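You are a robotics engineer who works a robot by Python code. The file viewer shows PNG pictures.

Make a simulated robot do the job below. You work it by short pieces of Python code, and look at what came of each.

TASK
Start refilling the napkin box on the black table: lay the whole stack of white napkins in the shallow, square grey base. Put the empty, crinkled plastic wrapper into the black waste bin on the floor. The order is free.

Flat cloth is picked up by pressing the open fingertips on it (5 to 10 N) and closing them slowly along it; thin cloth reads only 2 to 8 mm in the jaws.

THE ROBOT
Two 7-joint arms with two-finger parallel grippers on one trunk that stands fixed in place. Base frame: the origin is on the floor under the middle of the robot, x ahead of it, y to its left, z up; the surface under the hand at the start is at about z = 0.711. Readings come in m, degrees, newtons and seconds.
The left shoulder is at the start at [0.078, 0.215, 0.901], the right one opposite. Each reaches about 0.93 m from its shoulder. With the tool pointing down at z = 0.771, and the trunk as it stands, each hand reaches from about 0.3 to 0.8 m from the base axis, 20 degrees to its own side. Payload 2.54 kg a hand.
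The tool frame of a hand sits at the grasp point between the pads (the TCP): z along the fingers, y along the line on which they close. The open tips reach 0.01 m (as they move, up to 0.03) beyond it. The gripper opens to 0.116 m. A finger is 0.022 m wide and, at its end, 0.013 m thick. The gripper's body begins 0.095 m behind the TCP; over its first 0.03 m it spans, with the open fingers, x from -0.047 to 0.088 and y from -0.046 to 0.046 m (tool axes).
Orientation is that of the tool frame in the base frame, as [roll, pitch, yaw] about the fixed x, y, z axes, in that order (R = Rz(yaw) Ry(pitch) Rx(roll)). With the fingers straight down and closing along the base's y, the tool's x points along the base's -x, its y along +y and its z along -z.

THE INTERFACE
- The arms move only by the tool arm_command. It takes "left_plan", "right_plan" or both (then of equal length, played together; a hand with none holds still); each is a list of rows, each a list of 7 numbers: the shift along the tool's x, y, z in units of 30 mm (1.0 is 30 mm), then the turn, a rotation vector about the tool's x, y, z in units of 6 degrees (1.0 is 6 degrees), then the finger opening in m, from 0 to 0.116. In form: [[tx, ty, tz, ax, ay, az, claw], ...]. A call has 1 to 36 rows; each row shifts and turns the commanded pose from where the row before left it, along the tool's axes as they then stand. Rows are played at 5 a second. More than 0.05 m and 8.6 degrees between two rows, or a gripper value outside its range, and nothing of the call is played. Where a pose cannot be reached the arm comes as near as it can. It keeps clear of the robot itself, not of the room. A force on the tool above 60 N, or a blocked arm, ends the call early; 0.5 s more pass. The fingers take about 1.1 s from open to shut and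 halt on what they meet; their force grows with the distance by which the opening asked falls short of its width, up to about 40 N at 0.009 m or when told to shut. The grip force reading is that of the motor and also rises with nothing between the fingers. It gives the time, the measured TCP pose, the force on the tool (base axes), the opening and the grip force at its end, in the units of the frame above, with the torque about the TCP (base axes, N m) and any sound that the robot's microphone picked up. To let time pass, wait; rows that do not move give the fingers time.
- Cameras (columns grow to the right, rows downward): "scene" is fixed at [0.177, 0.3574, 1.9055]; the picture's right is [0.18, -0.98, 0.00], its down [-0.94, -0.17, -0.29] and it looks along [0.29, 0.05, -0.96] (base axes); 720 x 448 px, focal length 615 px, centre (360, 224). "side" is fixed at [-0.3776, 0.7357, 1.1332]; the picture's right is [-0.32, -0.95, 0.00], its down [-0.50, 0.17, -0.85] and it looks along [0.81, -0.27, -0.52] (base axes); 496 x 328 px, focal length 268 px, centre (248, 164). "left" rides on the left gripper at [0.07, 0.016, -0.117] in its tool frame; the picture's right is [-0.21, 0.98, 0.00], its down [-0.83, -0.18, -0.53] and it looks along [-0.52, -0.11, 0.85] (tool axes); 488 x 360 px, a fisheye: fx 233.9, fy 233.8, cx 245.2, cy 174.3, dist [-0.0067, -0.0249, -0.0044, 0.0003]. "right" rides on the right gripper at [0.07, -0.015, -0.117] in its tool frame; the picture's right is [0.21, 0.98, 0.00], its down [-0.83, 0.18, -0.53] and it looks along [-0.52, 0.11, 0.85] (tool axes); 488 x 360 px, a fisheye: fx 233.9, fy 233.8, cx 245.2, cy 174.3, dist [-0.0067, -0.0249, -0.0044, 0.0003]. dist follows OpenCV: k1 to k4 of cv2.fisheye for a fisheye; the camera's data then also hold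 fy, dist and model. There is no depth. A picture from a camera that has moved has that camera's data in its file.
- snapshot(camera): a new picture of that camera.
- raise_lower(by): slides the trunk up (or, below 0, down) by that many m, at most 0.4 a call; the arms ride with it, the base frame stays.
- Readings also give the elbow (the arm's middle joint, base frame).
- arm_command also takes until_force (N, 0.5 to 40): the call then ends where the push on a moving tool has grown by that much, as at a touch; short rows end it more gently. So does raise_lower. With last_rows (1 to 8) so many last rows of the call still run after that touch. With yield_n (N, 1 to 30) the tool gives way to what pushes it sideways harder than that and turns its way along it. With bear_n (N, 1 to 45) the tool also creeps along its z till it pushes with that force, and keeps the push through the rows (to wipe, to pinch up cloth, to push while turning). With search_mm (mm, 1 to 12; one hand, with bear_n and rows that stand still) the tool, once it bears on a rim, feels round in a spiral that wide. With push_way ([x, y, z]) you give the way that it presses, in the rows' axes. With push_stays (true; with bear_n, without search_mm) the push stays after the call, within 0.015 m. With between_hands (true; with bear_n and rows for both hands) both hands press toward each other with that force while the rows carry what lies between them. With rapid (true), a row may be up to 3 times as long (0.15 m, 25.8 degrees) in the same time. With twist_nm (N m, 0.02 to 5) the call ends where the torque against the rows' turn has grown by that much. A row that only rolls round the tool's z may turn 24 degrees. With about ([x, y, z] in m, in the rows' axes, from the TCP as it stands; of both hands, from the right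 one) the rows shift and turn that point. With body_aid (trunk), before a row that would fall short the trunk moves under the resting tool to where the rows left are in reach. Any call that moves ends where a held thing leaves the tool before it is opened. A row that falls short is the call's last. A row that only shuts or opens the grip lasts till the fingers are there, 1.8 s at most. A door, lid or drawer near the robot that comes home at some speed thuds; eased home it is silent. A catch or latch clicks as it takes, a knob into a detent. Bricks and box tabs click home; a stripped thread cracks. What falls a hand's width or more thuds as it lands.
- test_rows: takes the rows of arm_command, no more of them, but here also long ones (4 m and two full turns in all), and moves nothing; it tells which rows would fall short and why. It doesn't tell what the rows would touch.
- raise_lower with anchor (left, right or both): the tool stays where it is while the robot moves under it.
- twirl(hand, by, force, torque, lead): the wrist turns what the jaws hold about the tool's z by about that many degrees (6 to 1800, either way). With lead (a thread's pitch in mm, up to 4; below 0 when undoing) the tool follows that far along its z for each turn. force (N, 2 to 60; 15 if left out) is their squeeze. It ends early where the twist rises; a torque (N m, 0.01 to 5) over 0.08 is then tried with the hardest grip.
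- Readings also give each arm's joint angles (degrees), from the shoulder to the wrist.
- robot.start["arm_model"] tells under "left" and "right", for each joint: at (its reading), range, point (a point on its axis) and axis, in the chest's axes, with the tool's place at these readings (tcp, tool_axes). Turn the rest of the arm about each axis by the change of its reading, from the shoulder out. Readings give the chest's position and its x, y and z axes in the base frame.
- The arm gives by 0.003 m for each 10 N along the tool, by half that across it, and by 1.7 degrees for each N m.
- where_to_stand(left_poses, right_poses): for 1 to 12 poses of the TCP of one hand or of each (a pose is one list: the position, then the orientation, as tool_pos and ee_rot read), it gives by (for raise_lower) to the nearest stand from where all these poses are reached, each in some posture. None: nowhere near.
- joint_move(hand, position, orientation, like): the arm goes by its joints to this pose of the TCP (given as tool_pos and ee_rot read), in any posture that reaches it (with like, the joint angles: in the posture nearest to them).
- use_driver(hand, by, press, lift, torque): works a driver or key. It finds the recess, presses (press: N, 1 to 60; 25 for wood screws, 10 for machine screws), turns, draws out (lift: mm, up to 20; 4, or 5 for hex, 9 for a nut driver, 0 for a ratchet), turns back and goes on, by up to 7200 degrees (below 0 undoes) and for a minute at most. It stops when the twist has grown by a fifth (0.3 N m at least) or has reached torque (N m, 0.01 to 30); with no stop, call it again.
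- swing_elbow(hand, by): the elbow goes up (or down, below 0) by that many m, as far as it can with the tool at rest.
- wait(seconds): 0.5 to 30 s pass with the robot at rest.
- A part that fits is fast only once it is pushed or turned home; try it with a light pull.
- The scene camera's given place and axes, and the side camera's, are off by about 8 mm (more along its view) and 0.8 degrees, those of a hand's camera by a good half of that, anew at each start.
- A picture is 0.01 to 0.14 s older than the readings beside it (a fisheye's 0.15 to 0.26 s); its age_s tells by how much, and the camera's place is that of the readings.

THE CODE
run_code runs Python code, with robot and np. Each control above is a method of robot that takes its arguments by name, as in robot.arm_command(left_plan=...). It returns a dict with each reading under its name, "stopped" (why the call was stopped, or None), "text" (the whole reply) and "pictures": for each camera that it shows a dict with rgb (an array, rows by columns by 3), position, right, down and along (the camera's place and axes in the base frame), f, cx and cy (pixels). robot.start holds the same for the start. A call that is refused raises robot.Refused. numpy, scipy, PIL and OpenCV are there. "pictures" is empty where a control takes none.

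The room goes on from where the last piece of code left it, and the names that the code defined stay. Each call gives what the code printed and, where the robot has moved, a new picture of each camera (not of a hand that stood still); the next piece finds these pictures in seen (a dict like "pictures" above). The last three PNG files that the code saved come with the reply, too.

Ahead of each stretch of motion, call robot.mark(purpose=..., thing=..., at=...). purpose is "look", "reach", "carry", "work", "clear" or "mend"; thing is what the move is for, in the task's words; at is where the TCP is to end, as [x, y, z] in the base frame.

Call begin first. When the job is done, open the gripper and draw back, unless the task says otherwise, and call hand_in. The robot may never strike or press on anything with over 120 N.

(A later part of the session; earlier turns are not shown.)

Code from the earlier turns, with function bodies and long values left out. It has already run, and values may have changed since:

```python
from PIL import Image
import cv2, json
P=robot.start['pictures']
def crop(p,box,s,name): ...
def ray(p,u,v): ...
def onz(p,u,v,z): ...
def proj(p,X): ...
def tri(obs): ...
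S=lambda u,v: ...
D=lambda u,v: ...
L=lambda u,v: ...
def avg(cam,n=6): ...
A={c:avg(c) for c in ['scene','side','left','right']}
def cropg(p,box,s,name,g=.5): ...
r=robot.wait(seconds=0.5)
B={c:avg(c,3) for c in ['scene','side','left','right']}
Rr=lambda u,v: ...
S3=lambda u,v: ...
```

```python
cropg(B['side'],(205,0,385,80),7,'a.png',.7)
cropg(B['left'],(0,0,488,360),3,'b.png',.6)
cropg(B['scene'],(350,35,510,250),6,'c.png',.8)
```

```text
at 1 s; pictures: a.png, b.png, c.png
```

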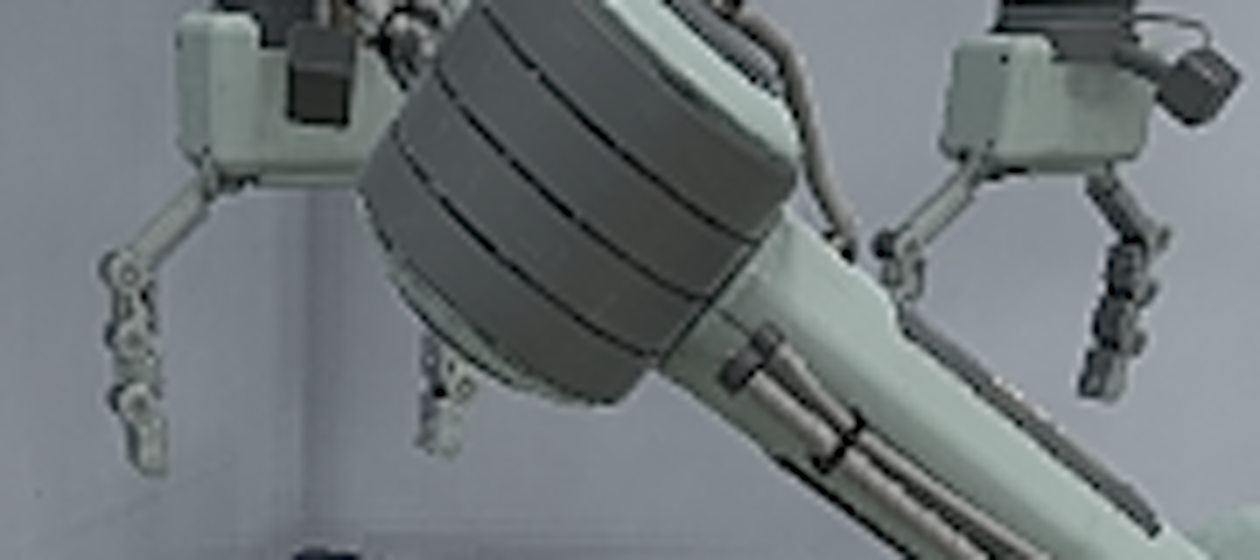

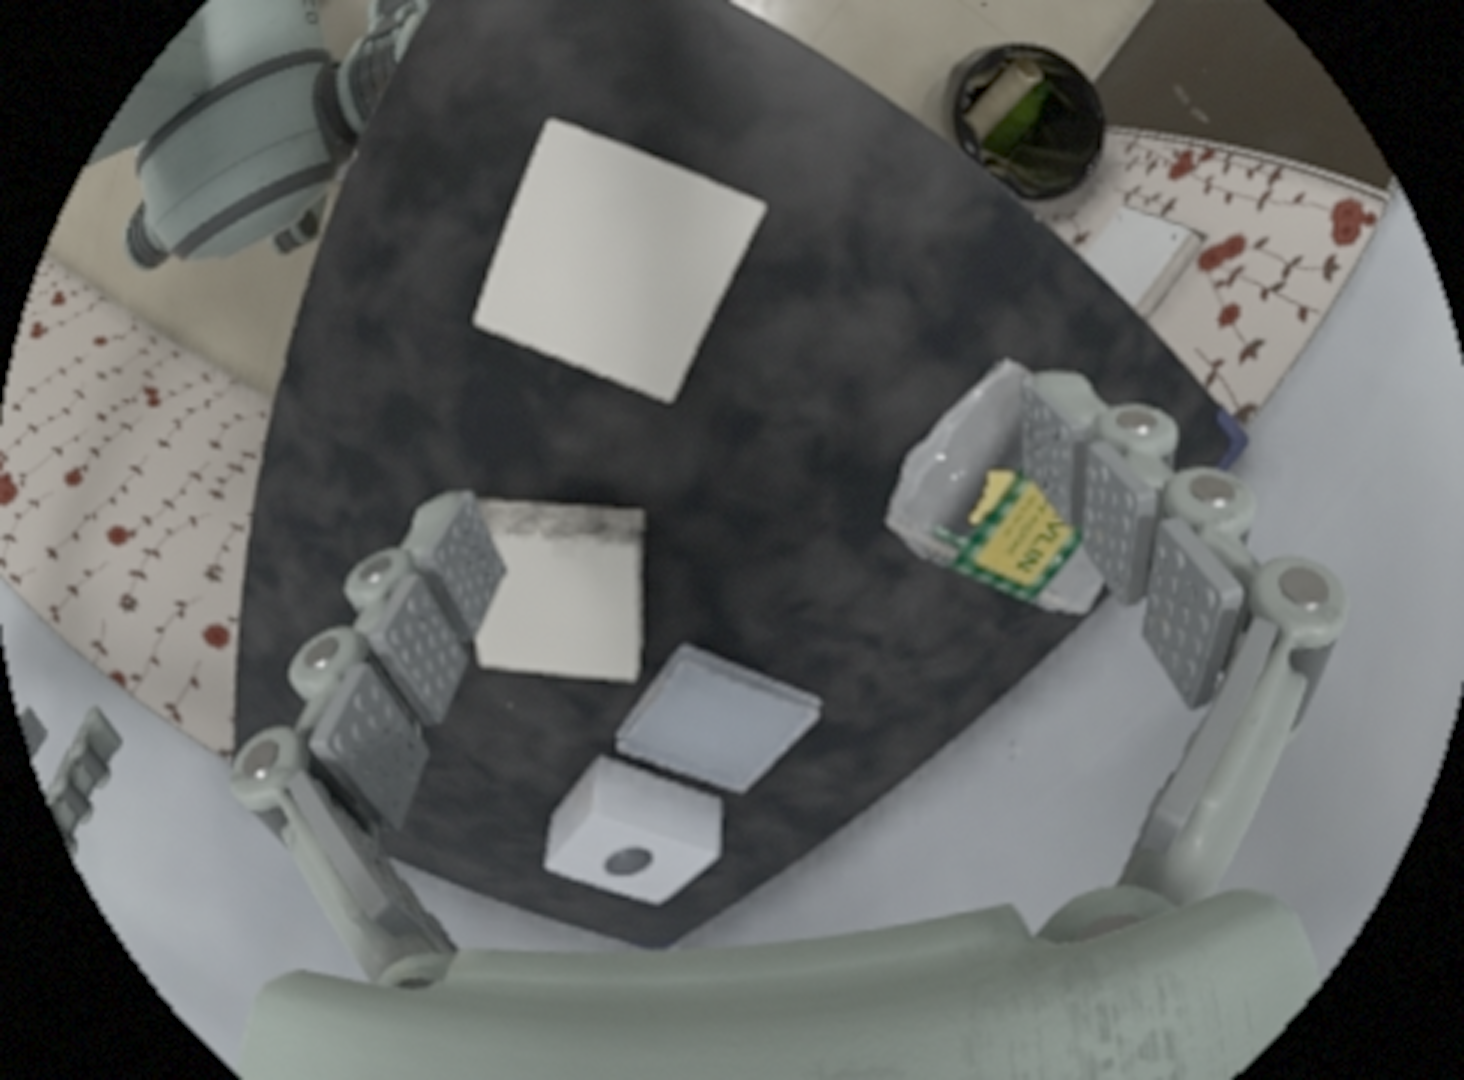

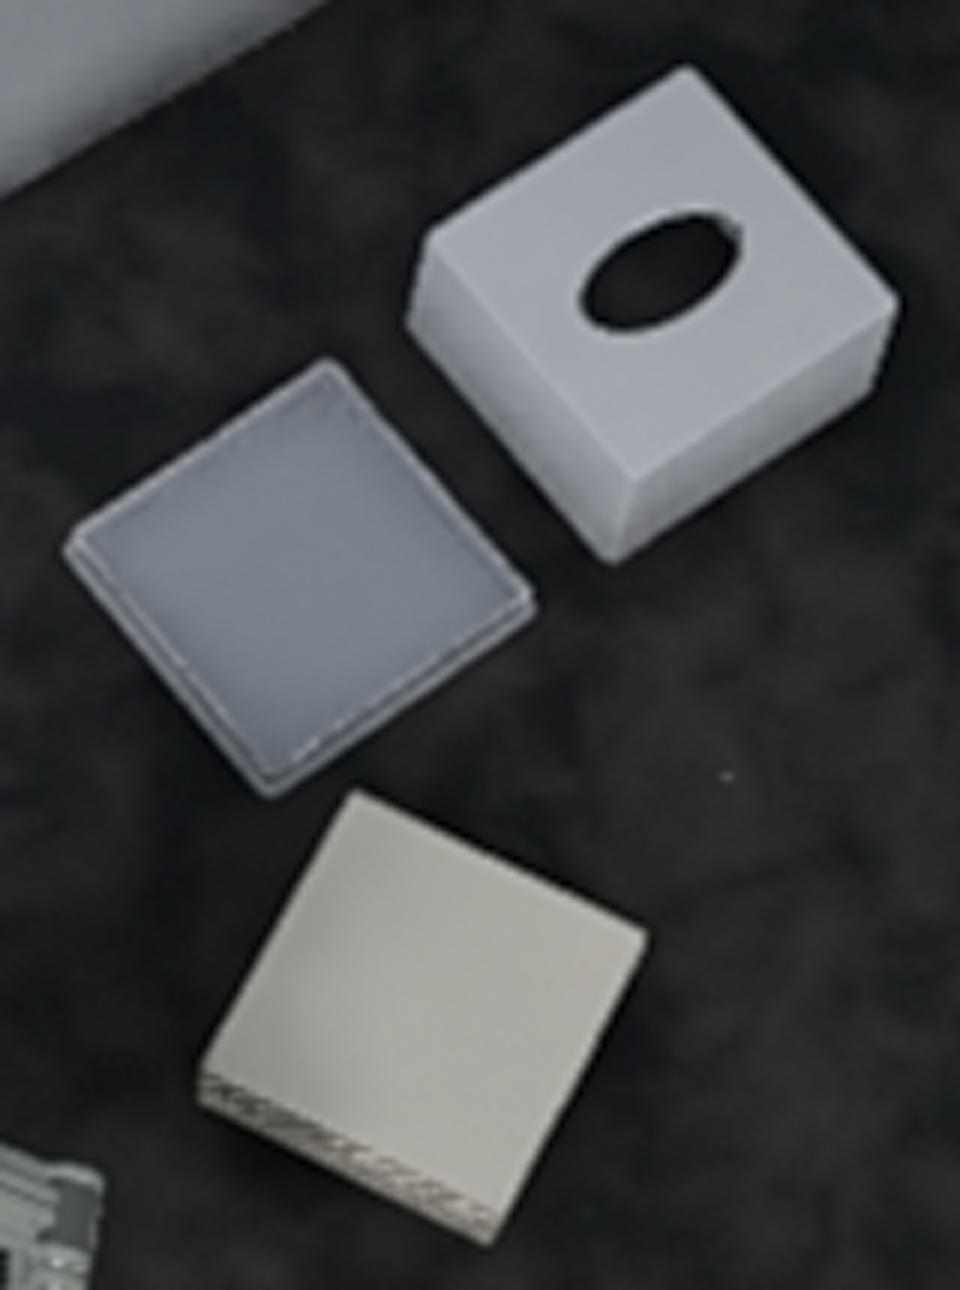

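```python
from scipy.spatial.transform import Rotation as Rot, Slerp
def Rof(rpy): return Rot.from_euler('xyz',rpy,degrees=True).as_matrix()
def rpy(R): return Rot.from_matrix(R).as_euler('xyz',degrees=True)
R0=np.diag([-1.,1,-1])
def Rtool(yaw,tilt):  # fingers lean toward heading 'yaw' by tilt
    return Rot.from_euler('z',yaw,degrees=True).as_matrix()@Rot.from_euler('y',-tilt,degrees=True).as_matrix()@R0
print(Rtool(0,20)[:,2])
st=r
T=np.array(st['left_tool_pos']);RT=Rof(st['left_ee_rot'])
p=B['left']
print(RT.T@(p['position']-T),RT.T@p['right'],RT.T@p['down'],RT.T@p['along'])
for nm,pts,y in [('neg',[(472,497),(507,568),(470,640),(432,558),(417,578),(372,632),(438,725),(362,665),(315,737),(398,828),(430,752)],-.058),('pos',[(1022,385),(1022,460),(1075,445),(1072,530),(1090,450),(1142,495),(1128,603),(1172,522),(1222,590),(1195,707),(1143,635)],.058)]:
    for u,v in pts:
        o,d=ray(p,u/3-.5,v/3-.5);o=RT.T@(o-T);d=RT.T@d
        print(nm,(u,v),o+d*(y-o[1])/d[1])
for yaw in (-42,48):
  for t in (0,5,10,15,20,25):
    w=robot.where_to_stand(left_poses=[[.7515,.378,z,*rpy(Rtool(yaw,t))] for z in (.735,.78)])
    print(yaw,t,w['text'])
cropg(B['left'],(70,150,190,290),8,'a.png',.7)
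cropg(B['left'],(330,110,450,250),8,'b.png',.7)
```

```text
[ 0.342   0.     -0.9397]
[ 0.0697  0.0165 -0.1155] [-0.2164  0.9762 -0.002 ] [-0.8255 -0.184  -0.5337] [-0.5214 -0.1138  0.8457]
neg (472, 497) [ 0.0092 -0.058   0.0154]
neg (507, 568) [-0.0117 -0.058   0.0164]
neg (470, 640) [-0.0099 -0.058  -0.0119]
neg (432, 558) [ 0.0101 -0.058  -0.0099]
neg (417, 578) [ 0.0108 -0.058  -0.0175]
neg (372, 632) [ 0.0136 -0.058  -0.0365]
neg (438, 725) [-0.0106 -0.058  -0.0354]
neg (362, 665) [ 0.012 -0.058 -0.043]
neg (315, 737) [ 0.0137 -0.058  -0.0605]
neg (398, 828) [-0.0101 -0.058  -0.0596]
neg (430, 752) [-0.0112 -0.058  -0.0416]
pos (1022, 385) [ 0.0181  0.058  -0.0027]
pos (1022, 460) [ 0.0018  0.058  -0.0015]
pos (1075, 445) [ 0.0176  0.058  -0.0264]
pos (1072, 530) [ 0.0018  0.058  -0.0265]
pos (1090, 450) [ 0.0195  0.058  -0.0318]
pos (1142, 495) [ 0.0214  0.058  -0.0481]
pos (1128, 603) [ 0.0036  0.058  -0.0481]
pos (1172, 522) [ 0.0224  0.058  -0.056 ]
pos (1222, 590) [ 0.0216  0.058  -0.0683]
pos (1195, 707) [ 0.0044  0.058  -0.0695]
pos (1143, 635) [ 0.0024  0.058  -0.0537]
-42 0 by: None
-42 5 by: None
-42 10 by: None
-42 15 by: None
-42 20 by: 0.1
-42 25 by: 0.0
48 0 by: None
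48 5 by: None
48 10 by: None
48 15 by: 0.1
48 20 by: 0.1
48 25 by: 0.0
at 1 s; pictures: scene, side, a.png, b.png
```

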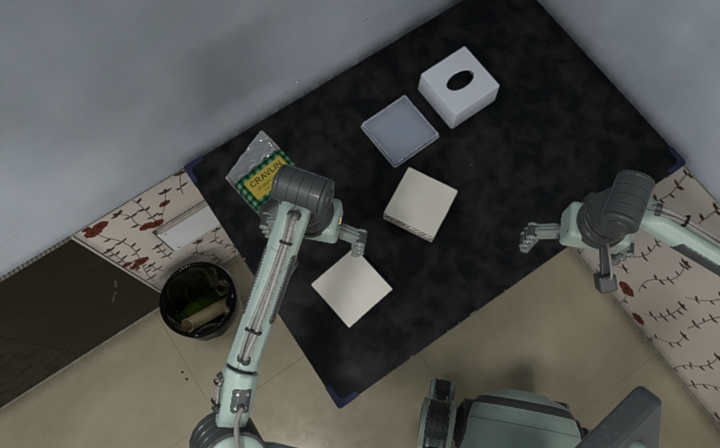

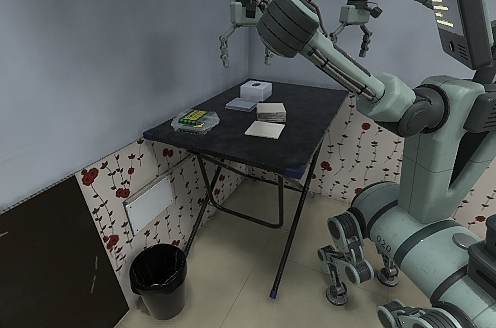

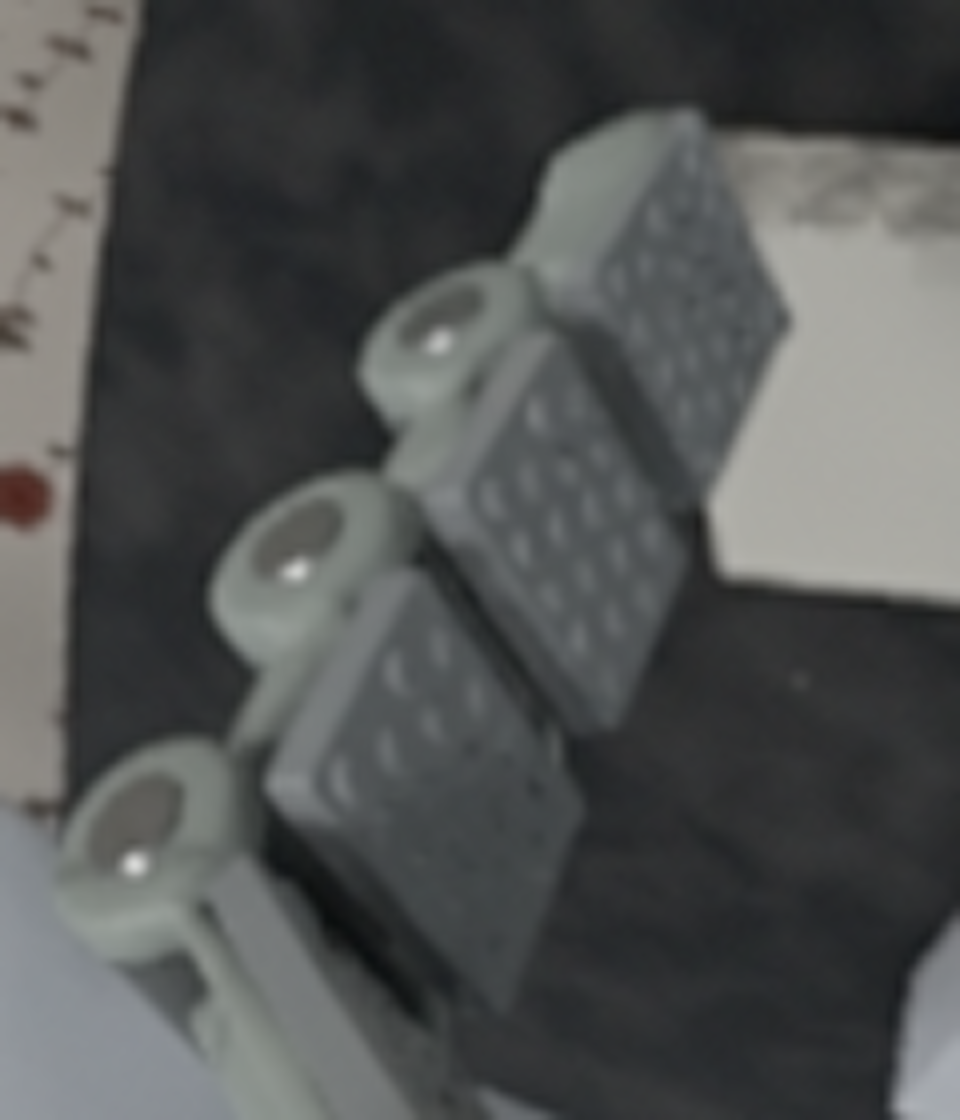

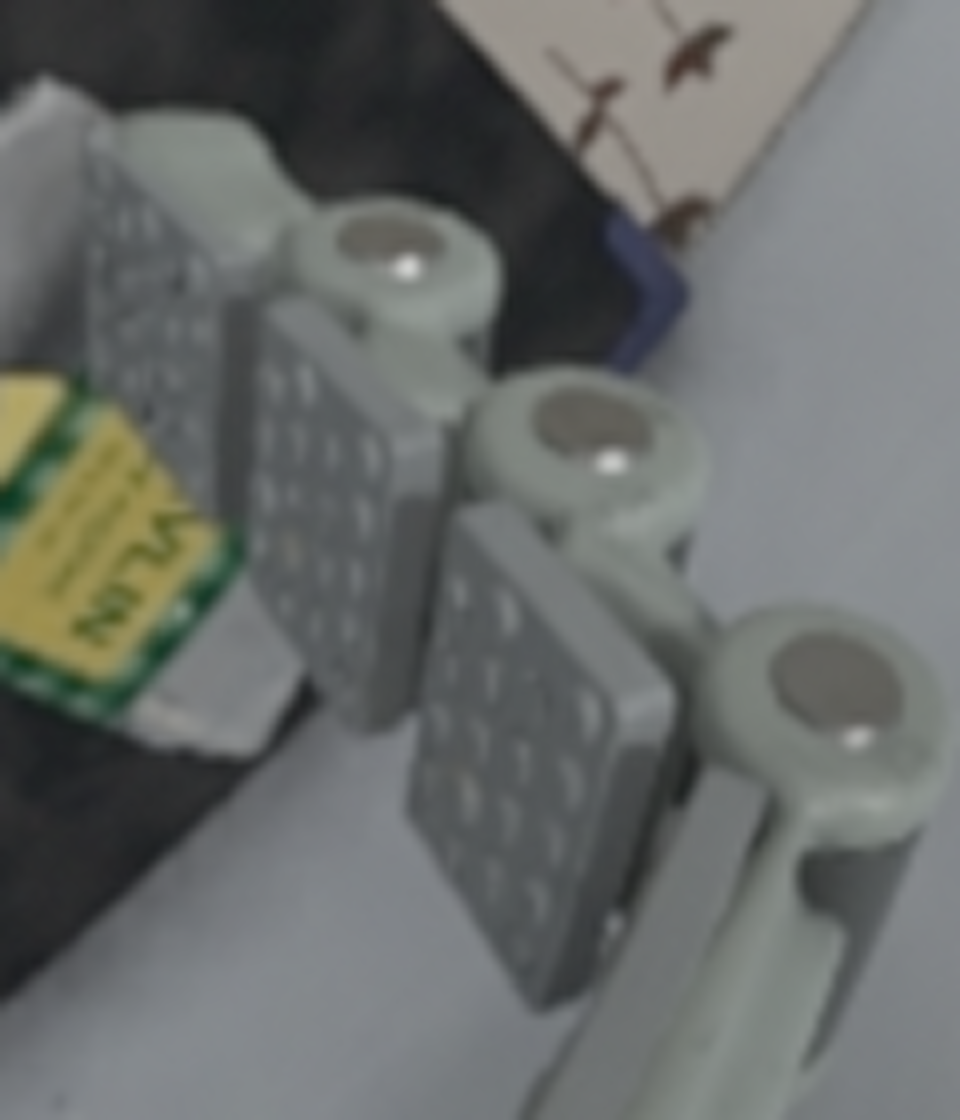

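```python
from scipy.optimize import least_squares
FN=lambda u,v:np.array([70+u/8-.5,150+v/8-.5]); FP=lambda u,v:np.array([330+u/8-.5,110+v/8-.5])
pins=[((440,322),(390,245)),((297,540),(594,428)),((137,825),(838,685))]
padc=[(((700,122),(82,140)),((793,322),(88,372))),(((553,342),(264,308)),((690,548),(245,580))),(((457,515),(400,465)),((612,728),(365,735))),(((422,572),(455,512)),((586,808),(405,822))),(((310,795),(618,725)),((503,1015),(538,1012)))]
def adj(p,c):
    # c: shift (cam axes) and rotation (cam axes)
    M=np.stack([p['right'],p['down'],p['along']],1)
    U,_,Vt=np.linalg.svd(M);M=U@Vt
    q={k:v for k,v in p.items()}
    q['position']=p['position']+M@c[:3]
    M2=M@Rot.from_rotvec(c[3:]).as_matrix()
    q['right'],q['down'],q['along']=M2.T
    return q
def intool(p,T,RT):
    q=dict(p);q['position']=RT.T@(p['position']-T)
    for k in('right','down','along'):q[k]=RT.T@p[k]
    return q
LT=intool(B['left'],T,RT)
def fing_res(c,f):
    q=adj(LT,c);res=[]
    for i,(n,pp) in enumerate(pins):
        x,y,z=f[0],f[1+2*i],f[2+2*i]
        res+=list((proj(q,[x,-y,z])[0]-FN(*n))/.4)+list((proj(q,[x,y,z])[0]-FP(*pp))/.4)
    for i,pr in enumerate(padc):
        z=f[7+i];y=f[12+i];w=f[17+(i+1)//2]
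        for sx,(n,pp) in zip((1,-1),pr):
            res+=list((proj(q,[sx*w,-y,z])[0]-FN(*n))/.8)+list((proj(q,[sx*w,y,z])[0]-FP(*pp))/.8)
    res.append((f[12]-.0583)/.0003)
    for i in range(1,5): res.append((f[12+i]-.0583)/.003)
    return np.array(res)
f0=np.array([.012,.07,-.02,.07,-.04,.07,-.065,.01,-.02,-.04,-.045,-.065]+[.058]*5+[.011]*3)
sg=np.array([.004]*3+[np.radians(.45)]*3)
s=least_squares(lambda x:np.r_[fing_res(x[:6],x[6:]),x[:6]/sg],np.r_[np.zeros(6),f0],x_scale=.001)
print(s.x[:3],np.degrees(s.x[3:6]),s.x[6:],np.sqrt(np.mean(s.fun**2)))
print(adj(LT,s.x[:6])['position']);cL=s.x[:6];fF=s.x[6:]
print(np.sqrt(np.diag(np.linalg.inv(s.jac.T@s.jac)))[:6])
print(s.fun.round(1))
```

```text
[-0.0037  0.0022  0.0014] [-0.3633  0.073   0.229 ] [ 0.0121  0.0702 -0.0181  0.0713 -0.0415  0.0719 -0.0655  0.0089 -0.0202
 -0.0381 -0.0446 -0.0618  0.0582  0.0595  0.06    0.0599  0.0605  0.0102
  0.0101  0.0105] 0.5760986780820807
[ 0.068   0.0123 -0.1155]
[0.0006 0.0023 0.0034 0.0064 0.0042 0.0013]
[ 0.6 -0.1  0.5  0.1 -0.1  0.7 -0.3 -0.6 -0.4 -0.  -0.3  0.   0.1 -0.5
  0.3  0.3  0.1 -0.6  0.4  0.4  1.3 -0.7 -0.2  0.9 -1.   0.6  0.5 -0.6
  0.6 -0.5  0.1 -0.6 -0.7  0.5 -0.2  0.7 -0.1  0.8 -0.3  1.  -0.2 -0.3
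 -0.2 -1.3 -0.3 -0.4  0.5 -1.   0.1  0.3 -0.8  1.1 -0.2  0.4  0.6  0.5
  0.7 -0.9  0.6  0.4 -0.8  0.2  0.5]
at 1 s; pictures: none, as the robot has not moved
```

```python
from scipy.ndimage import map_coordinates
from scipy.spatial import ConvexHull
ZT=.711
def rect(cx,cy,yaw,a,b,z):
    c,s_=np.cos(yaw),np.sin(yaw)
    return np.array([[cx+c*i*a/2-s_*j*b/2,cy+s_*i*a/2+c*j*b/2,z] for i,j in((1,1),(1,-1),(-1,-1),(-1,1))])
d2r=np.pi/180
M0=dict(stack=[.589,.314,-18*d2r,.108,.108,.753],sheet=[.388,.421,-37*d2r,.11,.11,.753],cover=[.859,.276,-43*d2r,.116,.116,.78],base=[.7515,.38,-42*d2r,.118,.118,.714,.114,.114,.725],table=[.7,.3,-44*d2r,.88,.58,.711])
for u,v in [(340,407),(184,167.5),(686.5,160)]: print(onz(P['scene'],u,v,.711))
S6=lambda u,v:('scene',350+u/6-.5,35+v/6-.5); S3=lambda u,v:('scene',180+u/3-.5,100+v/3-.5)
D=lambda u,v:('side',140+u/6-.5,60+v/6-.5);L=lambda u,v:('left',130+u/4-.5,10+v/4-.5);Rr=lambda u,v:('right',230+u/4-.5,v/4-.5)
# (object, corner index, top?), observations
C=[(('stack',0,1),[S6(355,788),D(703,258),L(329,868)]),(('stack',1,1),[S6(649,934),D(858,258),L(118,845),Rr(342,782)]),(('stack',2,1),[S6(502,1212),D(877,312),Rr(505,590)]),(('stack',3,1),[S6(201,1066),D(703,318),L(336,686),Rr(644,708)]),
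(('stack',3,0),[S6(199,1100),D(704,366),L(338,642)]),(('stack',2,0),[S6(490,1247),D(876,372),Rr(472,562)]),(('stack',1,0),[Rr(329,741)]),
(('sheet',0,1),[D(692,364),L(375,498),Rr(778,586)]),(('sheet',1,1),[S3(638,567),D(872,386),L(111,390),Rr(709,396)]),(('sheet',2,1),[S3(508,684),D(828,474),L(213,117),Rr(857,278)]),(('sheet',3,1),[S3(393,554),D(627,441),L(503,235),Rr(908,467)]),
(('cover',0,1),[S6(688,62),D(668,124),L(358,1166),Rr(203,1177)]),(('cover',1,1),[S6(901,298),D(793,138),L(207,1115),Rr(111,1103)]),(('cover',2,1),[S6(632,482),D(736,174),L(218,1050),Rr(292,1033)][:2]+[Rr(292,1033)]),(('cover',3,1),[S6(424,240),D(601,160),L(441,1095),Rr(366,1113)]),
(('cover',2,0),[S6(612,568),D(736,250),L(283,968),Rr(276,951)]),(('cover',3,0),[S6(404,322),L(442,1030)]),(('cover',1,0),[S6(873,388),D(793,205),Rr(102,1027)]),
(('base',2,0),[S6(269,803),D(657,311),L(393,818)]),(('base',3,0),[S6(61,550),D(509,288),L(576,893)]),(('base',1,0),[S6(540,609),Rr(325,931)]),
(('table',2,1),[S3(480,922),D(965,675)]),(('table',3,1),[S3(12,203),D(20,440),L(1146,548)]),(('table',1,1),[('scene',686.5,160)]),(('table',0,1),[D(655,110),L(352,1228)])]
tc=(onz(P['scene'],184,167.5,.711)+onz(P['scene'],686.5,160,.711))/2; M0['table'][:2]=tc[:2]
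names=list(M0);cams=['scene','side','left','right']
def unpack(x):
    c={k:x[6*i:6*i+6] for i,k in enumerate(cams)};i=24
    f=x[i:i+20];i+=20;bias=dict(zip(cams,x[i:i+4]));i+=4;M={}
    for n in names: M[n]=x[i:i+len(M0[n])];i+=len(M0[n])
    return c,f,bias,M
x0=np.r_[np.zeros(12),cL,np.zeros(6),fF,np.zeros(4),np.concatenate([M0[n] for n in names])]
sgs={'scene':np.array([.008,.008,.012]+[.8*d2r]*3),'side':np.array([.008,.008,.012]+[.8*d2r]*3),'left':sg,'right':sg}
def prior(c,f,bias,M):
    return np.r_[np.concatenate([c[k]/sgs[k] for k in cams]),fing_res(c['left'],f),[bias[k]/.3 for k in cams],np.concatenate([(M[n]-M0[n])/.05 for n in names]),(M['table'][5]-ZT)/.001,(M['base'][5]-.714)/.001]
def cres(x):
    c,f,bias,M=unpack(x);Q={k:adj(B[k],c[k]) for k in cams};res=[]
    for (n,i,top),obs in C:
        m=M[n];X=rect(*m[:5],m[5] if top else ZT)[i]
        for k,u,v in obs: res+=list((proj(Q[k],X)[0]-[u,v])/(1.5 if n=='table' else .6))
    return np.r_[res,prior(c,f,bias,M)]
s=least_squares(cres,x0,x_scale=.001,loss='soft_l1');x1=s.x
def show(x):
    c,f,bias,M=unpack(x)
    for k in cams: print(k,c[k][:3],c[k][3:]/d2r,round(bias[k],2))
    for n in names: m=M[n].copy();m[2]/=d2r;print(n,m)
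    print('tip z',f[7])
show(x1);print(s.fun[:130].round(1))
```

```text
[0.1792 0.3957 0.711 ]
[0.5911 0.8072 0.711 ]
[ 0.7977 -0.2246  0.711 ]
scene [ 0.0023  0.0056 -0.0073] [ 0.138  -0.3117 -0.1665] -0.0
side [-0.0031  0.0049  0.01  ] [-0.1144  0.0412  0.2089] -0.0
left [-0.0038  0.0039 -0.0004] [-0.1655  0.0817  0.1982] 0.0
right [0.0008 0.0014 0.0022] [-0.4174 -0.4968  0.1799] -0.0
stack [  0.5913   0.3148 -17.929    0.112    0.111    0.7478]
sheet [  0.3945   0.4175 -37.6025   0.1115   0.1104   0.7525]
cover [  0.8642   0.2772 -43.3756   0.1199   0.1185   0.7688]
base [  0.7525   0.3828 -42.6283   0.1225   0.1204   0.714    0.114    0.114
   0.725 ]
table [  0.6922   0.2963 -44.8961   0.8802   0.5861   0.7111]
tip z 0.006849109470515622
[ 0.2 -0.  -0.7  0.5  0.2 -0.3  0.4  0.1 -0.2  0.1  1.2  0.1  0.7  0.7
 -0.4  1.4  0.5  1.  -0.6  2.1  0.  -0.7  1.3 -0.3 -1.8  0.1  0.2 -0.5
 -0.3 -0.8  0.8  1.1  1.1  0.1 -0.3 -0.  -0.4 -0.9  0.  -1.5 -1.3 -1.6
 -0.7  0.3  0.1  0.  -0.6 -0.5  0.8  0.  -0.2  0.7  0.2  1.2  1.8 -1.
  0.   0.3 -0.5 -1.3 -0.3 -0.3 -0.3  0.9  0.2  0.3  0.  -0.1  0.2 -0.7
 -0.6  1.4  0.2  0.3 -1.4 -0.5  0.2 -0.9 -0.3 -0.6  0.6  1.3  0.1 -0.3
 -0.6  0.5 -1.4  0.2  0.3  1.2  0.9  0.2  0.4 -0.9 -0.8 -0.3  0.1 -0.7
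 -0.1  1.   0.3  0.6 -0.6 -1.9  0.3 -0.6 -0.8  0.2  0.3  1.2  0.9  0.1
 -0.1 -1.5 -1.1 -1.1 -0.8  0.2  1.4  0.4 -0.5 -0.6  0.5  0.2 -0.5 -0.2
  0.1  0.1  0.3  0.2]
at 1 s; pictures: none, as the robot has not moved
```

```python
def verts(n,m):
    if n=='sheet': return rect(*m[:6])
    if n=='base': return np.r_[rect(*m[:5],m[5]),rect(*m[:5],ZT),rect(*m[:3],m[6],m[7],m[8])]
    return np.r_[rect(*m[:6]),rect(*m[:5],ZT)]
def edges(p,q,V,w=4,gam=1.0,dark=62,step=2.0,ex=None):
    g=(p['rgbf'].mean(2)/255)**gam*255; g0=p['rgbf'].mean(2)
    U=proj(q,V)
    # hull in a pinhole plane toward the object
    a=V.mean(0)-q['position'];a/=np.linalg.norm(a);e1=np.cross(a,[.3,.5,.1]);e1/=np.linalg.norm(e1);e2=np.cross(a,e1)
    W=V-q['position'];h=ConvexHull(np.c_[W@e1/(W@a),W@e2/(W@a)]).vertices
    out=[];ss=np.linspace(-w,w,8*w+1);cen=proj(q,V.mean(0))[0]
    for i,j in zip(h,np.roll(h,-1)):
        l=np.linalg.norm(U[i]-U[j])
        if l<9: continue
        for t in np.linspace(max(3.5/l,.07),1-max(3.5/l,.07),max(2,min(30,int(l/step)))):
            X=V[i]+t*(V[j]-V[i]);u=proj(q,X)[0];d=proj(q,X+.001*(V[j]-V[i]))[0]-u;d/=np.linalg.norm(d);nn=np.array([d[1],-d[0]])
            if nn@(u-cen)<0: nn=-nn
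            pts=u+ss[:,None]*nn
            if pts.min()<0 or pts[:,0].max()>g.shape[1]-1 or pts[:,1].max()>g.shape[0]-1: continue
            if ex is not None and ex[int(round(u[1])),int(round(u[0]))]: continue
            pr=np.mean([map_coordinates(g,[pts[:,1]+k*d[1],pts[:,0]+k*d[0]],order=1) for k in(-1,0,1)],0)
            p0=map_coordinates(g0,[pts[:,1],pts[:,0]],order=1)
            lo=pr[-4:].mean()
            if p0[-4:].mean()>dark or p0.max()-p0[-4:].mean()<30: continue
            gr=-np.gradient(pr);k=np.argmax(gr[3:-3])+3
            hi=pr[max(0,k-9):k].max();mid=(hi+lo)/2
            kk=np.where((pr[:-1]>=mid)&(pr[1:]<mid))[0]
            if not len(kk): continue
            kk=kk[-1];sx=ss[kk]+(pr[kk]-mid)/(pr[kk]-pr[kk+1])*(ss[1]-ss[0])
            out.append((i,j,t,*(u+sx*nn),*nn))
    return np.array(out)
def eres(q,V,E,b):
    X=V[E[:,0].astype(int)]*(1-E[:,2:3])+V[E[:,1].astype(int)]*E[:,2:3]
    return ((E[:,3:5]-proj(q,X))*E[:,5:7]).sum(1)-b
def polymask(polys,grow=5):
    m=np.zeros((360,488),np.uint8)
    for pl in polys: cv2.fillPoly(m,[np.array(pl).round().astype(np.int32)],1)
    return cv2.dilate(m,np.ones((2*grow+1,)*2,np.uint8))>0
mL=polymask([np.array([(472,490),(510,568),(440,725),(432,752),(398,830),(460,950),(380,990),(230,780),(290,660),(345,580),(415,505)])/3,np.array([(1018,372),(1090,372),(1175,415),(1255,490),(1345,590),(1215,900),(1120,890),(1195,707),(1140,635),(1018,462)])/3,np.array([(240,1080),(270,970),(1015,900),(1290,890),(1330,1080)])/3])
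mR=polymask([np.array([(440,655),(495,675),(600,770),(750,1000),(600,1240),(480,1240),(520,1090),(490,970),(385,770)])/4+[230,0]])
views=[(k,B[k],{'left':mL,'right':mR}.get(k),['stack','sheet','cover','base']) for k in cams]
def fit(x,its=2,gam=1.0):
    for it in range(its):
        c,f,bias,M=unpack(x);EE=[]
        for vi,(k,p,ex,obs) in enumerate(views):
            q=adj(p,c[k])
            for n in obs:
                E=edges(p,q,verts(n,M[n]),ex=ex,gam=gam)
                if len(E): EE.append((vi,n,E))
        def res(x):
            c,f,bias,M=unpack(x);Q=[adj(p,c[k]) for k,p,_,_ in views];V={n:verts(n,M[n]) for n in names}
            rr=[eres(Q[vi],V[n],E,bias[views[vi][0]])/.5 for vi,n,E in EE]
            cr=cres(x);cr[:134]*=.4
            return np.r_[np.concatenate(rr),cr]
        s=least_squares(res,x,x_scale=.001,loss='soft_l1',max_nfev=25);x=s.x
    c,f,bias,M=unpack(x)
    print([(vi,n,len(E),round(float(np.median(np.abs(eres(adj(views[vi][1],c[views[vi][0]]),verts(n,M[n]),E,bias[views[vi][0]])))),2)) for vi,n,E in EE])
    return x,EE,s
x2,EE,s=fit(x1);show(x2)
sd=np.sqrt(np.diag(np.linalg.inv(s.jac.T@s.jac)));print(unpack(sd)[3])
```

```text
[(0, 'stack', 102, 0.08), (0, 'sheet', 109, 0.11), (0, 'cover', 117, 0.11), (0, 'base', 105, 0.06), (1, 'stack', 20, 0.1), (1, 'sheet', 37, 0.14), (1, 'cover', 16, 0.09), (1, 'base', 20, 0.11), (2, 'stack', 75, 0.13), (2, 'sheet', 120, 0.08), (2, 'cover', 83, 0.14), (2, 'base', 84, 0.1), (3, 'stack', 63, 0.18), (3, 'sheet', 92, 0.14), (3, 'cover', 90, 0.16), (3, 'base', 35, 0.1)]
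scene [ 0.0098  0.0106 -0.0072] [ 0.3493 -0.6581 -0.3044] 0.2
side [-0.002   0.0029  0.0049] [-0.2567  0.0711 -0.1673] 0.1
left [-0.0041  0.0044 -0.0007] [-0.0476  0.2292  0.171 ] 0.08
right [0.0013 0.0002 0.0024] [-0.6268 -0.4539  0.0788] 0.27
stack [  0.5902   0.3153 -17.2574   0.1097   0.1088   0.7502]
sheet [  0.3944   0.4175 -37.513    0.1107   0.1105   0.7519]
cover [  0.8625   0.2784 -43.4324   0.1186   0.1184   0.7703]
base [  0.7518   0.3836 -42.4736   0.1221   0.1213   0.714    0.1157   0.1175
   0.7249]
table [  0.6919   0.2979 -44.6782   0.8781   0.5872   0.7111]
tip z 0.0065127158251477545
{'stack': array([0.0017, 0.0014, 0.0032, 0.0008, 0.0008, 0.0006]), 'sheet': array([0.0008, 0.0007, 0.0028, 0.0008, 0.0008, 0.0008]), 'cover': array([0.0033, 0.0019, 0.0035, 0.0008, 0.0008, 0.0007]), 'base': array([0.0027, 0.0017, 0.0034, 0.001 , 0.0026, 0.001 , 0.0013, 0.0028,
       0.0007]), 'table': array([0.003 , 0.0028, 0.0039, 0.0066, 0.0047, 0.001 ])}
at 1 s; pictures: none, as the robot has not moved
```

```python
from scipy.interpolate import CubicSpline, PchipInterpolator
def pose(st): return np.array(st['left_tool_pos'],float),Rof(st['left_ee_rot'])
def torows(p0,Ra,poses,claws):
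    rows=[]
    for (p1,Rb),c in zip(poses,claws):
        rows.append([*(Ra.T@(p1-p0)/.03),*(np.degrees(Rot.from_matrix(Ra.T@Rb).as_rotvec())/6),float(c)]);p0,Ra=p1,Rb
    return [[float(v) for v in r_] for r_ in rows]
def bez(ctrl,t):
    c=np.array(ctrl,float)
    while len(c)>1: c=c[:-1]*(1-t)+c[1:]*t
    return c[0]
def curve(p0,Ra,ctrl,Rb,n,rot=(0,1)):
    ts=np.linspace(0,1,400);pts=np.array([bez([p0]+list(ctrl),t) for t in ts])
    sl=np.r_[0,np.cumsum(np.linalg.norm(np.diff(pts,axis=0),axis=1))]+ts*1e-9;sl/=sl[-1]
    sp=Slerp([0,1],Rot.from_matrix([Ra,Rb]));out=[]
    for k in range(1,n+1):
        u=k/n;u=u*u*(3-2*u)
        w=np.clip((u-rot[0])/(rot[1]-rot[0]),0,1)
        out.append((np.array([np.interp(u,sl,pts[:,i]) for i in range(3)]),sp(w).as_matrix()))
    return out
def mx(rows):
    a=np.array(rows);return len(a),round(np.linalg.norm(a[:,:3],axis=1).max()*30,1),round(np.linalg.norm(a[:,3:6],axis=1).max()*6,1)
c,f,bias,M=unpack(x2)
p0,Ra=pose(st)
for tilt in (18,20,22,25,28):
    Rg=Rtool(M['stack'][2]/d2r,tilt);G=np.r_[M['stack'][:2],.738];Rp=Rtool(M['base'][2]/d2r,tilt);Pl=np.r_[M['base'][:2],.741]
    pre=G-.06*Rg[:,2]
    ps=curve(p0,Ra,[pre-.08*Rg[:,2],pre],Rg,12)+curve(pre,Rg,[G],Rg,3)+curve(G,Rg,[G+[0,0,.07],Pl+[0,0,.07],Pl+[0,0,.025]],Rp,12,(.15,.9))+[(Pl,Rp),(Pl-.06*Rp[:,2],Rp)]
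    rows=torows(p0,Ra,ps,[.116]*len(ps))
    print(tilt,mx(rows),robot.test_rows(left_plan=rows)['text'])
```

```text
18 (29, np.float64(60.0), np.float64(4.2)) every row is in reach
20 (29, np.float64(60.0), np.float64(4.2)) every row is in reach
22 (29, np.float64(60.0), np.float64(4.2)) every row is in reach
25 (29, np.float64(60.0), np.float64(4.2)) every row is in reach
28 (29, np.float64(60.0), np.float64(4.2)) every row is in reach
at 1 s; pictures: scene, side
```

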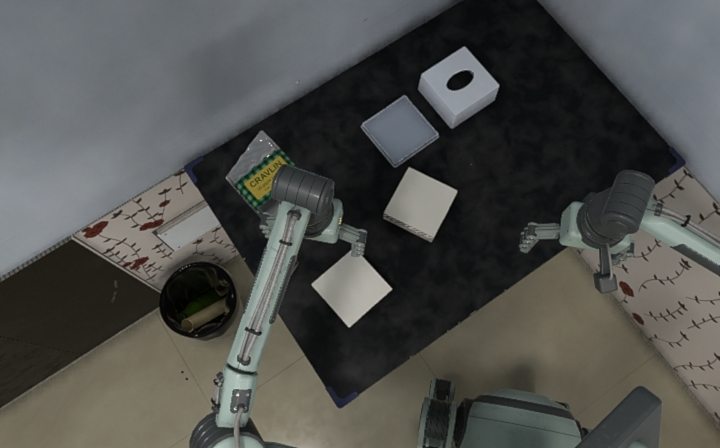

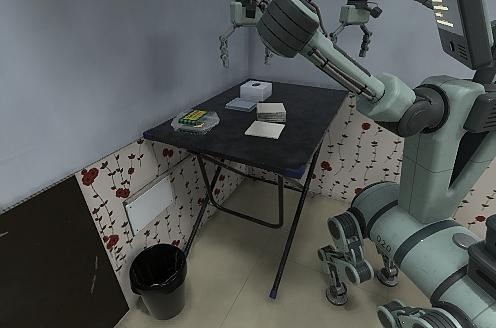

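```python
TILT=25
Rg=Rtool(M['stack'][2]/d2r,TILT);G=np.r_[M['stack'][:2],.738];pre=G-.055*Rg[:,2]
ps=curve(p0,Ra,[pre-.08*Rg[:,2],pre],Rg,12,(0,.9));rows=torows(p0,Ra,ps,[.116]*len(ps));print(mx(rows),pre)
robot.mark(purpose='reach',thing='stack of white napkins',at=G.tolist())
st=robot.arm_command(left_plan=rows);print(st['text'])
V1={c_:avg(c_,4) for c_ in cams};st1=st
cropg(V1['left'],(0,0,488,360),3,'a.png',.8)
```

```text
(12, np.float64(35.4), np.float64(4.2)) [0.5681 0.3222 0.7878]
time_s: 3.4
left_tool_pos: [0.5686, 0.3213, 0.7884]
left_ee_rot: [179.8, 25.0, 162.4]
left_contact_force: [-0.8, 0.4, -0.4]
left_moment: [0.0, -0.01, 0.0]
left_width: 0.1162
left_finger_force: 0.1
left_joint angles: [-25.6, 122.4, 25.4, 109.7, 109.2, -53.0, 16.4]
left_elbow: [0.1768, 0.5064, 1.0666]
right_tool_pos: [0.4736, 0.0828, 0.9557]
right_ee_rot: [179.8, 0.0, -179.9]
right_contact_force: [0.2, -0.3, 0.9]
right_moment: [0.01, 0.02, 0.01]
right_width: 0.1163
right_finger_force: 0.0
right_joint angles: [123.1, 5.2, -85.4, 74.3, 120.6, -105.0, 74.5]
right_elbow: [0.3696, -0.228, 1.0938]
left joints allow a turn about the tool's z of: [190.0, -180.0]
trunk travel left (down, up): [-0.137, 0.152]
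chest position: [0.048, -0.0001, 0.9001]
chest axes: [[1.0, 0.0, 0.0001], [0.0, 1.0, 0.0], [-0.0001, 0.0, 1.0]]
at 3 s; pictures: scene, left, side, a.png
```

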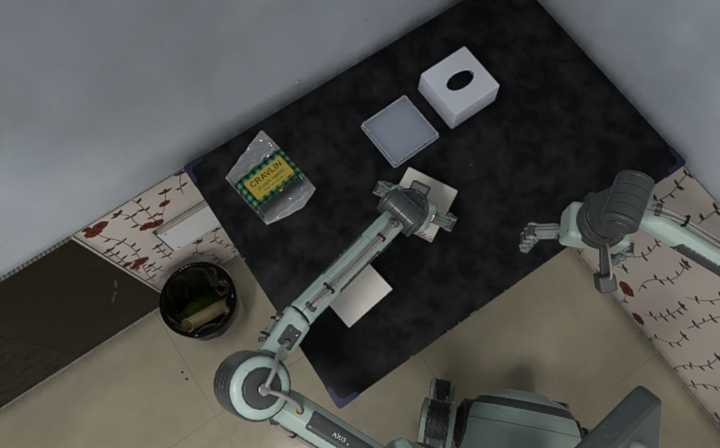

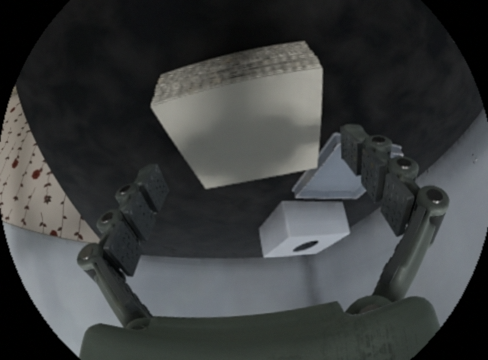

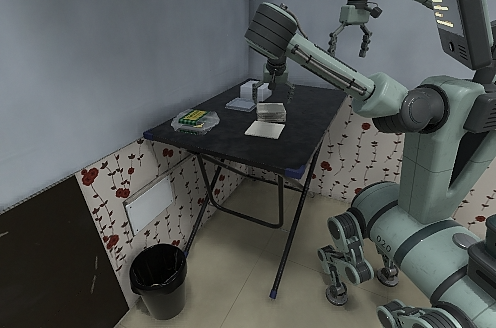

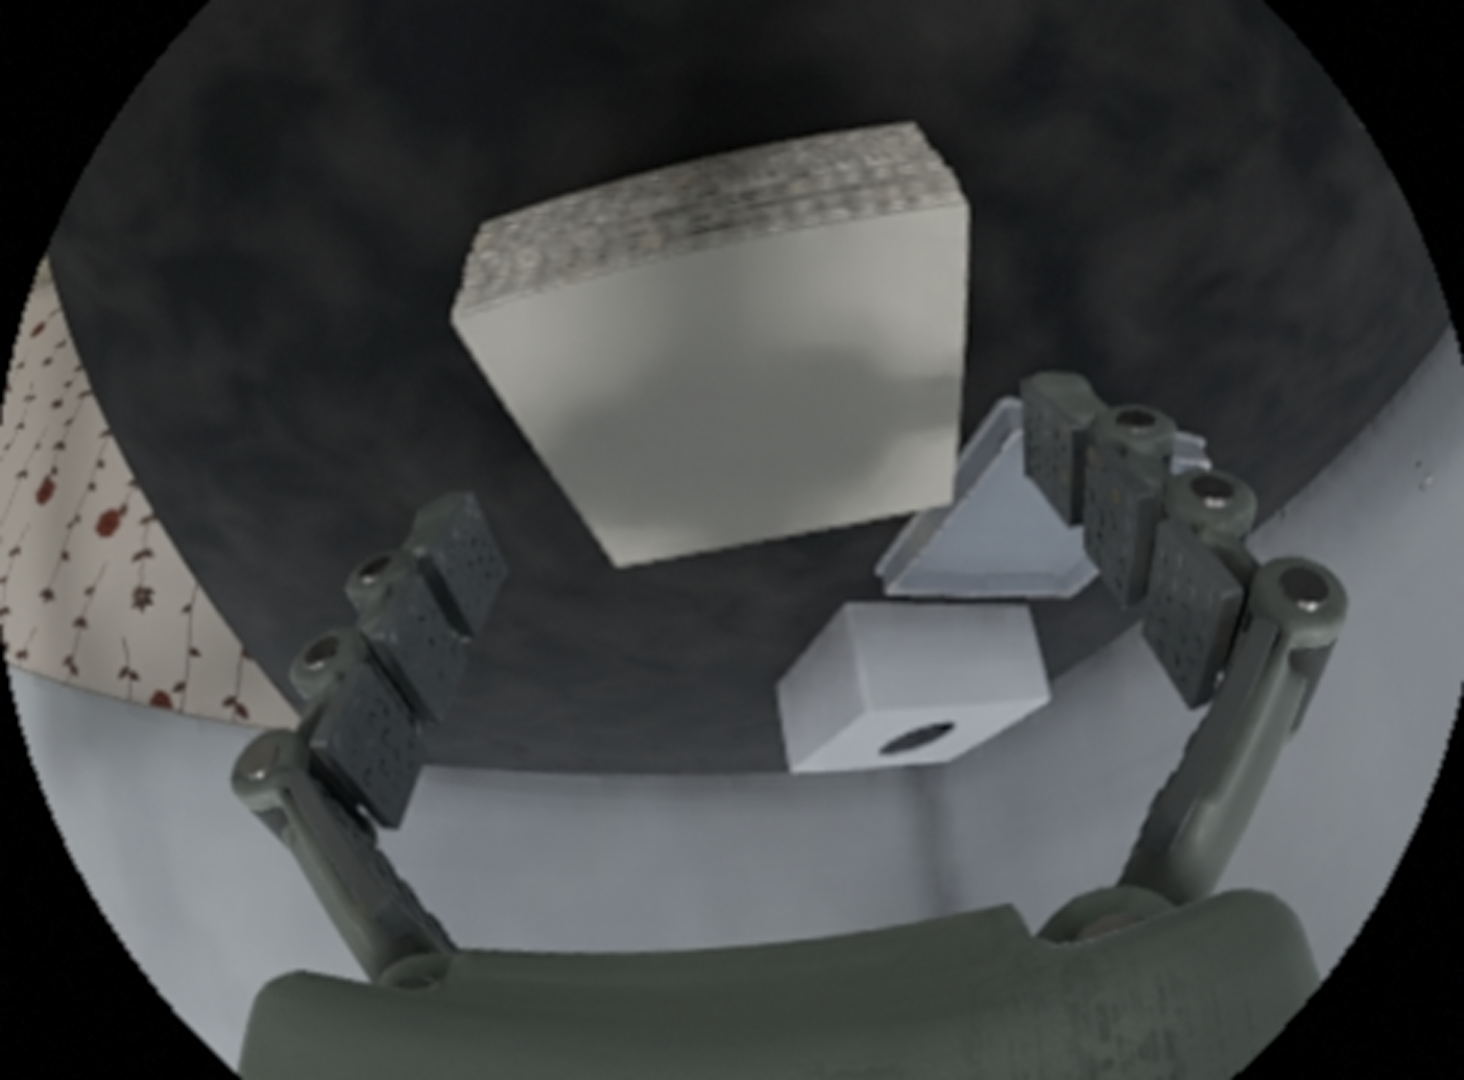

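```python
views.append(('left',V1['left'],mL,['stack','cover','base']))
x3,EE,s=fit(x2,3);show(x3)
sd=np.sqrt(np.diag(np.linalg.inv(s.jac.T@s.jac)));print(unpack(sd)[3])
c,f,bias,M=unpack(x3)
def overlay(p,q,polys,box,sc,name,g=.8):
    a=p.get('rgbf',p['rgb']).astype(np.float32)[box[1]:box[3],box[0]:box[2]]
    a=cv2.resize(a,None,fx=sc,fy=sc,interpolation=cv2.INTER_CUBIC).clip(0,255);a=(255*(a/255)**g).astype(np.uint8).copy()
    for V,col in polys:
        for i in range(len(V)):
            X=V[i]+np.linspace(0,1,12)[:,None]*(V[(i+1)%len(V)]-V[i])
            u=(proj(q,X)-box[:2]+.5)*sc-.5
            cv2.polylines(a,[(u*16).round().astype(np.int32)],False,col,1,cv2.LINE_AA,4)
    Image.fromarray(a).save(name)
def mp(M):
    b=M['base'];return [(rect(*M['stack'][:6]),(255,0,0)),(rect(*M['stack'][:5],ZT),(255,0,0)),(rect(*b[:6]),(0,255,0)),(rect(*b[:3],*b[6:9]),(255,255,0)),(rect(*M['cover'][:6]),(0,255,255))]
overlay(V1['left'],adj(V1['left'],c['left']),mp(M),(140,30,420,270),5,'a.png')
cropg(V1['left'],(280,120,420,220),10,'b.png',.9)
cropg(V1['scene'],(215,120,325,235),10,'c.png',.7)
```

```text
[(0, 'stack', 102, 0.07), (0, 'sheet', 109, 0.13), (0, 'cover', 116, 0.14), (0, 'base', 104, 0.06), (1, 'stack', 20, 0.08), (1, 'sheet', 36, 0.12), (1, 'cover', 16, 0.08), (1, 'base', 20, 0.12), (2, 'stack', 75, 0.21), (2, 'sheet', 120, 0.07), (2, 'cover', 83, 0.18), (2, 'base', 84, 0.11), (3, 'stack', 63, 0.21), (3, 'sheet', 92, 0.14), (3, 'cover', 90, 0.17), (3, 'base', 35, 0.1), (4, 'stack', 140, 0.09), (4, 'cover', 52, 0.15), (4, 'base', 23, 0.16)]
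scene [ 0.0084  0.0047 -0.0012] [-0.0441 -0.5396  0.1186] 0.28
side [-0.0069  0.0028  0.0115] [-0.2557  0.4384  0.1383] 0.11
left [-0.0028  0.0031  0.0017] [ 0.0417 -0.2899  0.3846] 0.12
right [ 0.0033 -0.004   0.0032] [-0.6011 -0.6086  0.4362] 0.29
stack [  0.5867   0.3138 -17.6799   0.109    0.1082   0.7492]
sheet [  0.3931   0.417  -37.9448   0.1099   0.1098   0.7512]
cover [  0.856    0.2751 -43.7298   0.1172   0.117    0.77  ]
base [  0.7473   0.3805 -42.9514   0.1213   0.12     0.714    0.1138   0.1154
   0.7252]
table [  0.687    0.2955 -45.1338   0.8725   0.5827   0.711 ]
tip z 0.009091113156591241
{'stack': array([0.0005, 0.0003, 0.0018, 0.0004, 0.0004, 0.0003]), 'sheet': array([0.0005, 0.0003, 0.0021, 0.0004, 0.0004, 0.0005]), 'cover': array([0.0008, 0.0005, 0.003 , 0.0005, 0.0004, 0.0005]), 'base': array([0.0011, 0.001 , 0.0028, 0.0007, 0.0025, 0.001 , 0.001 , 0.0026,
       0.0005]), 'table': array([0.0021, 0.0021, 0.0035, 0.0042, 0.0036, 0.001 ])}
at 3 s; pictures: a.png, b.png, c.png
```

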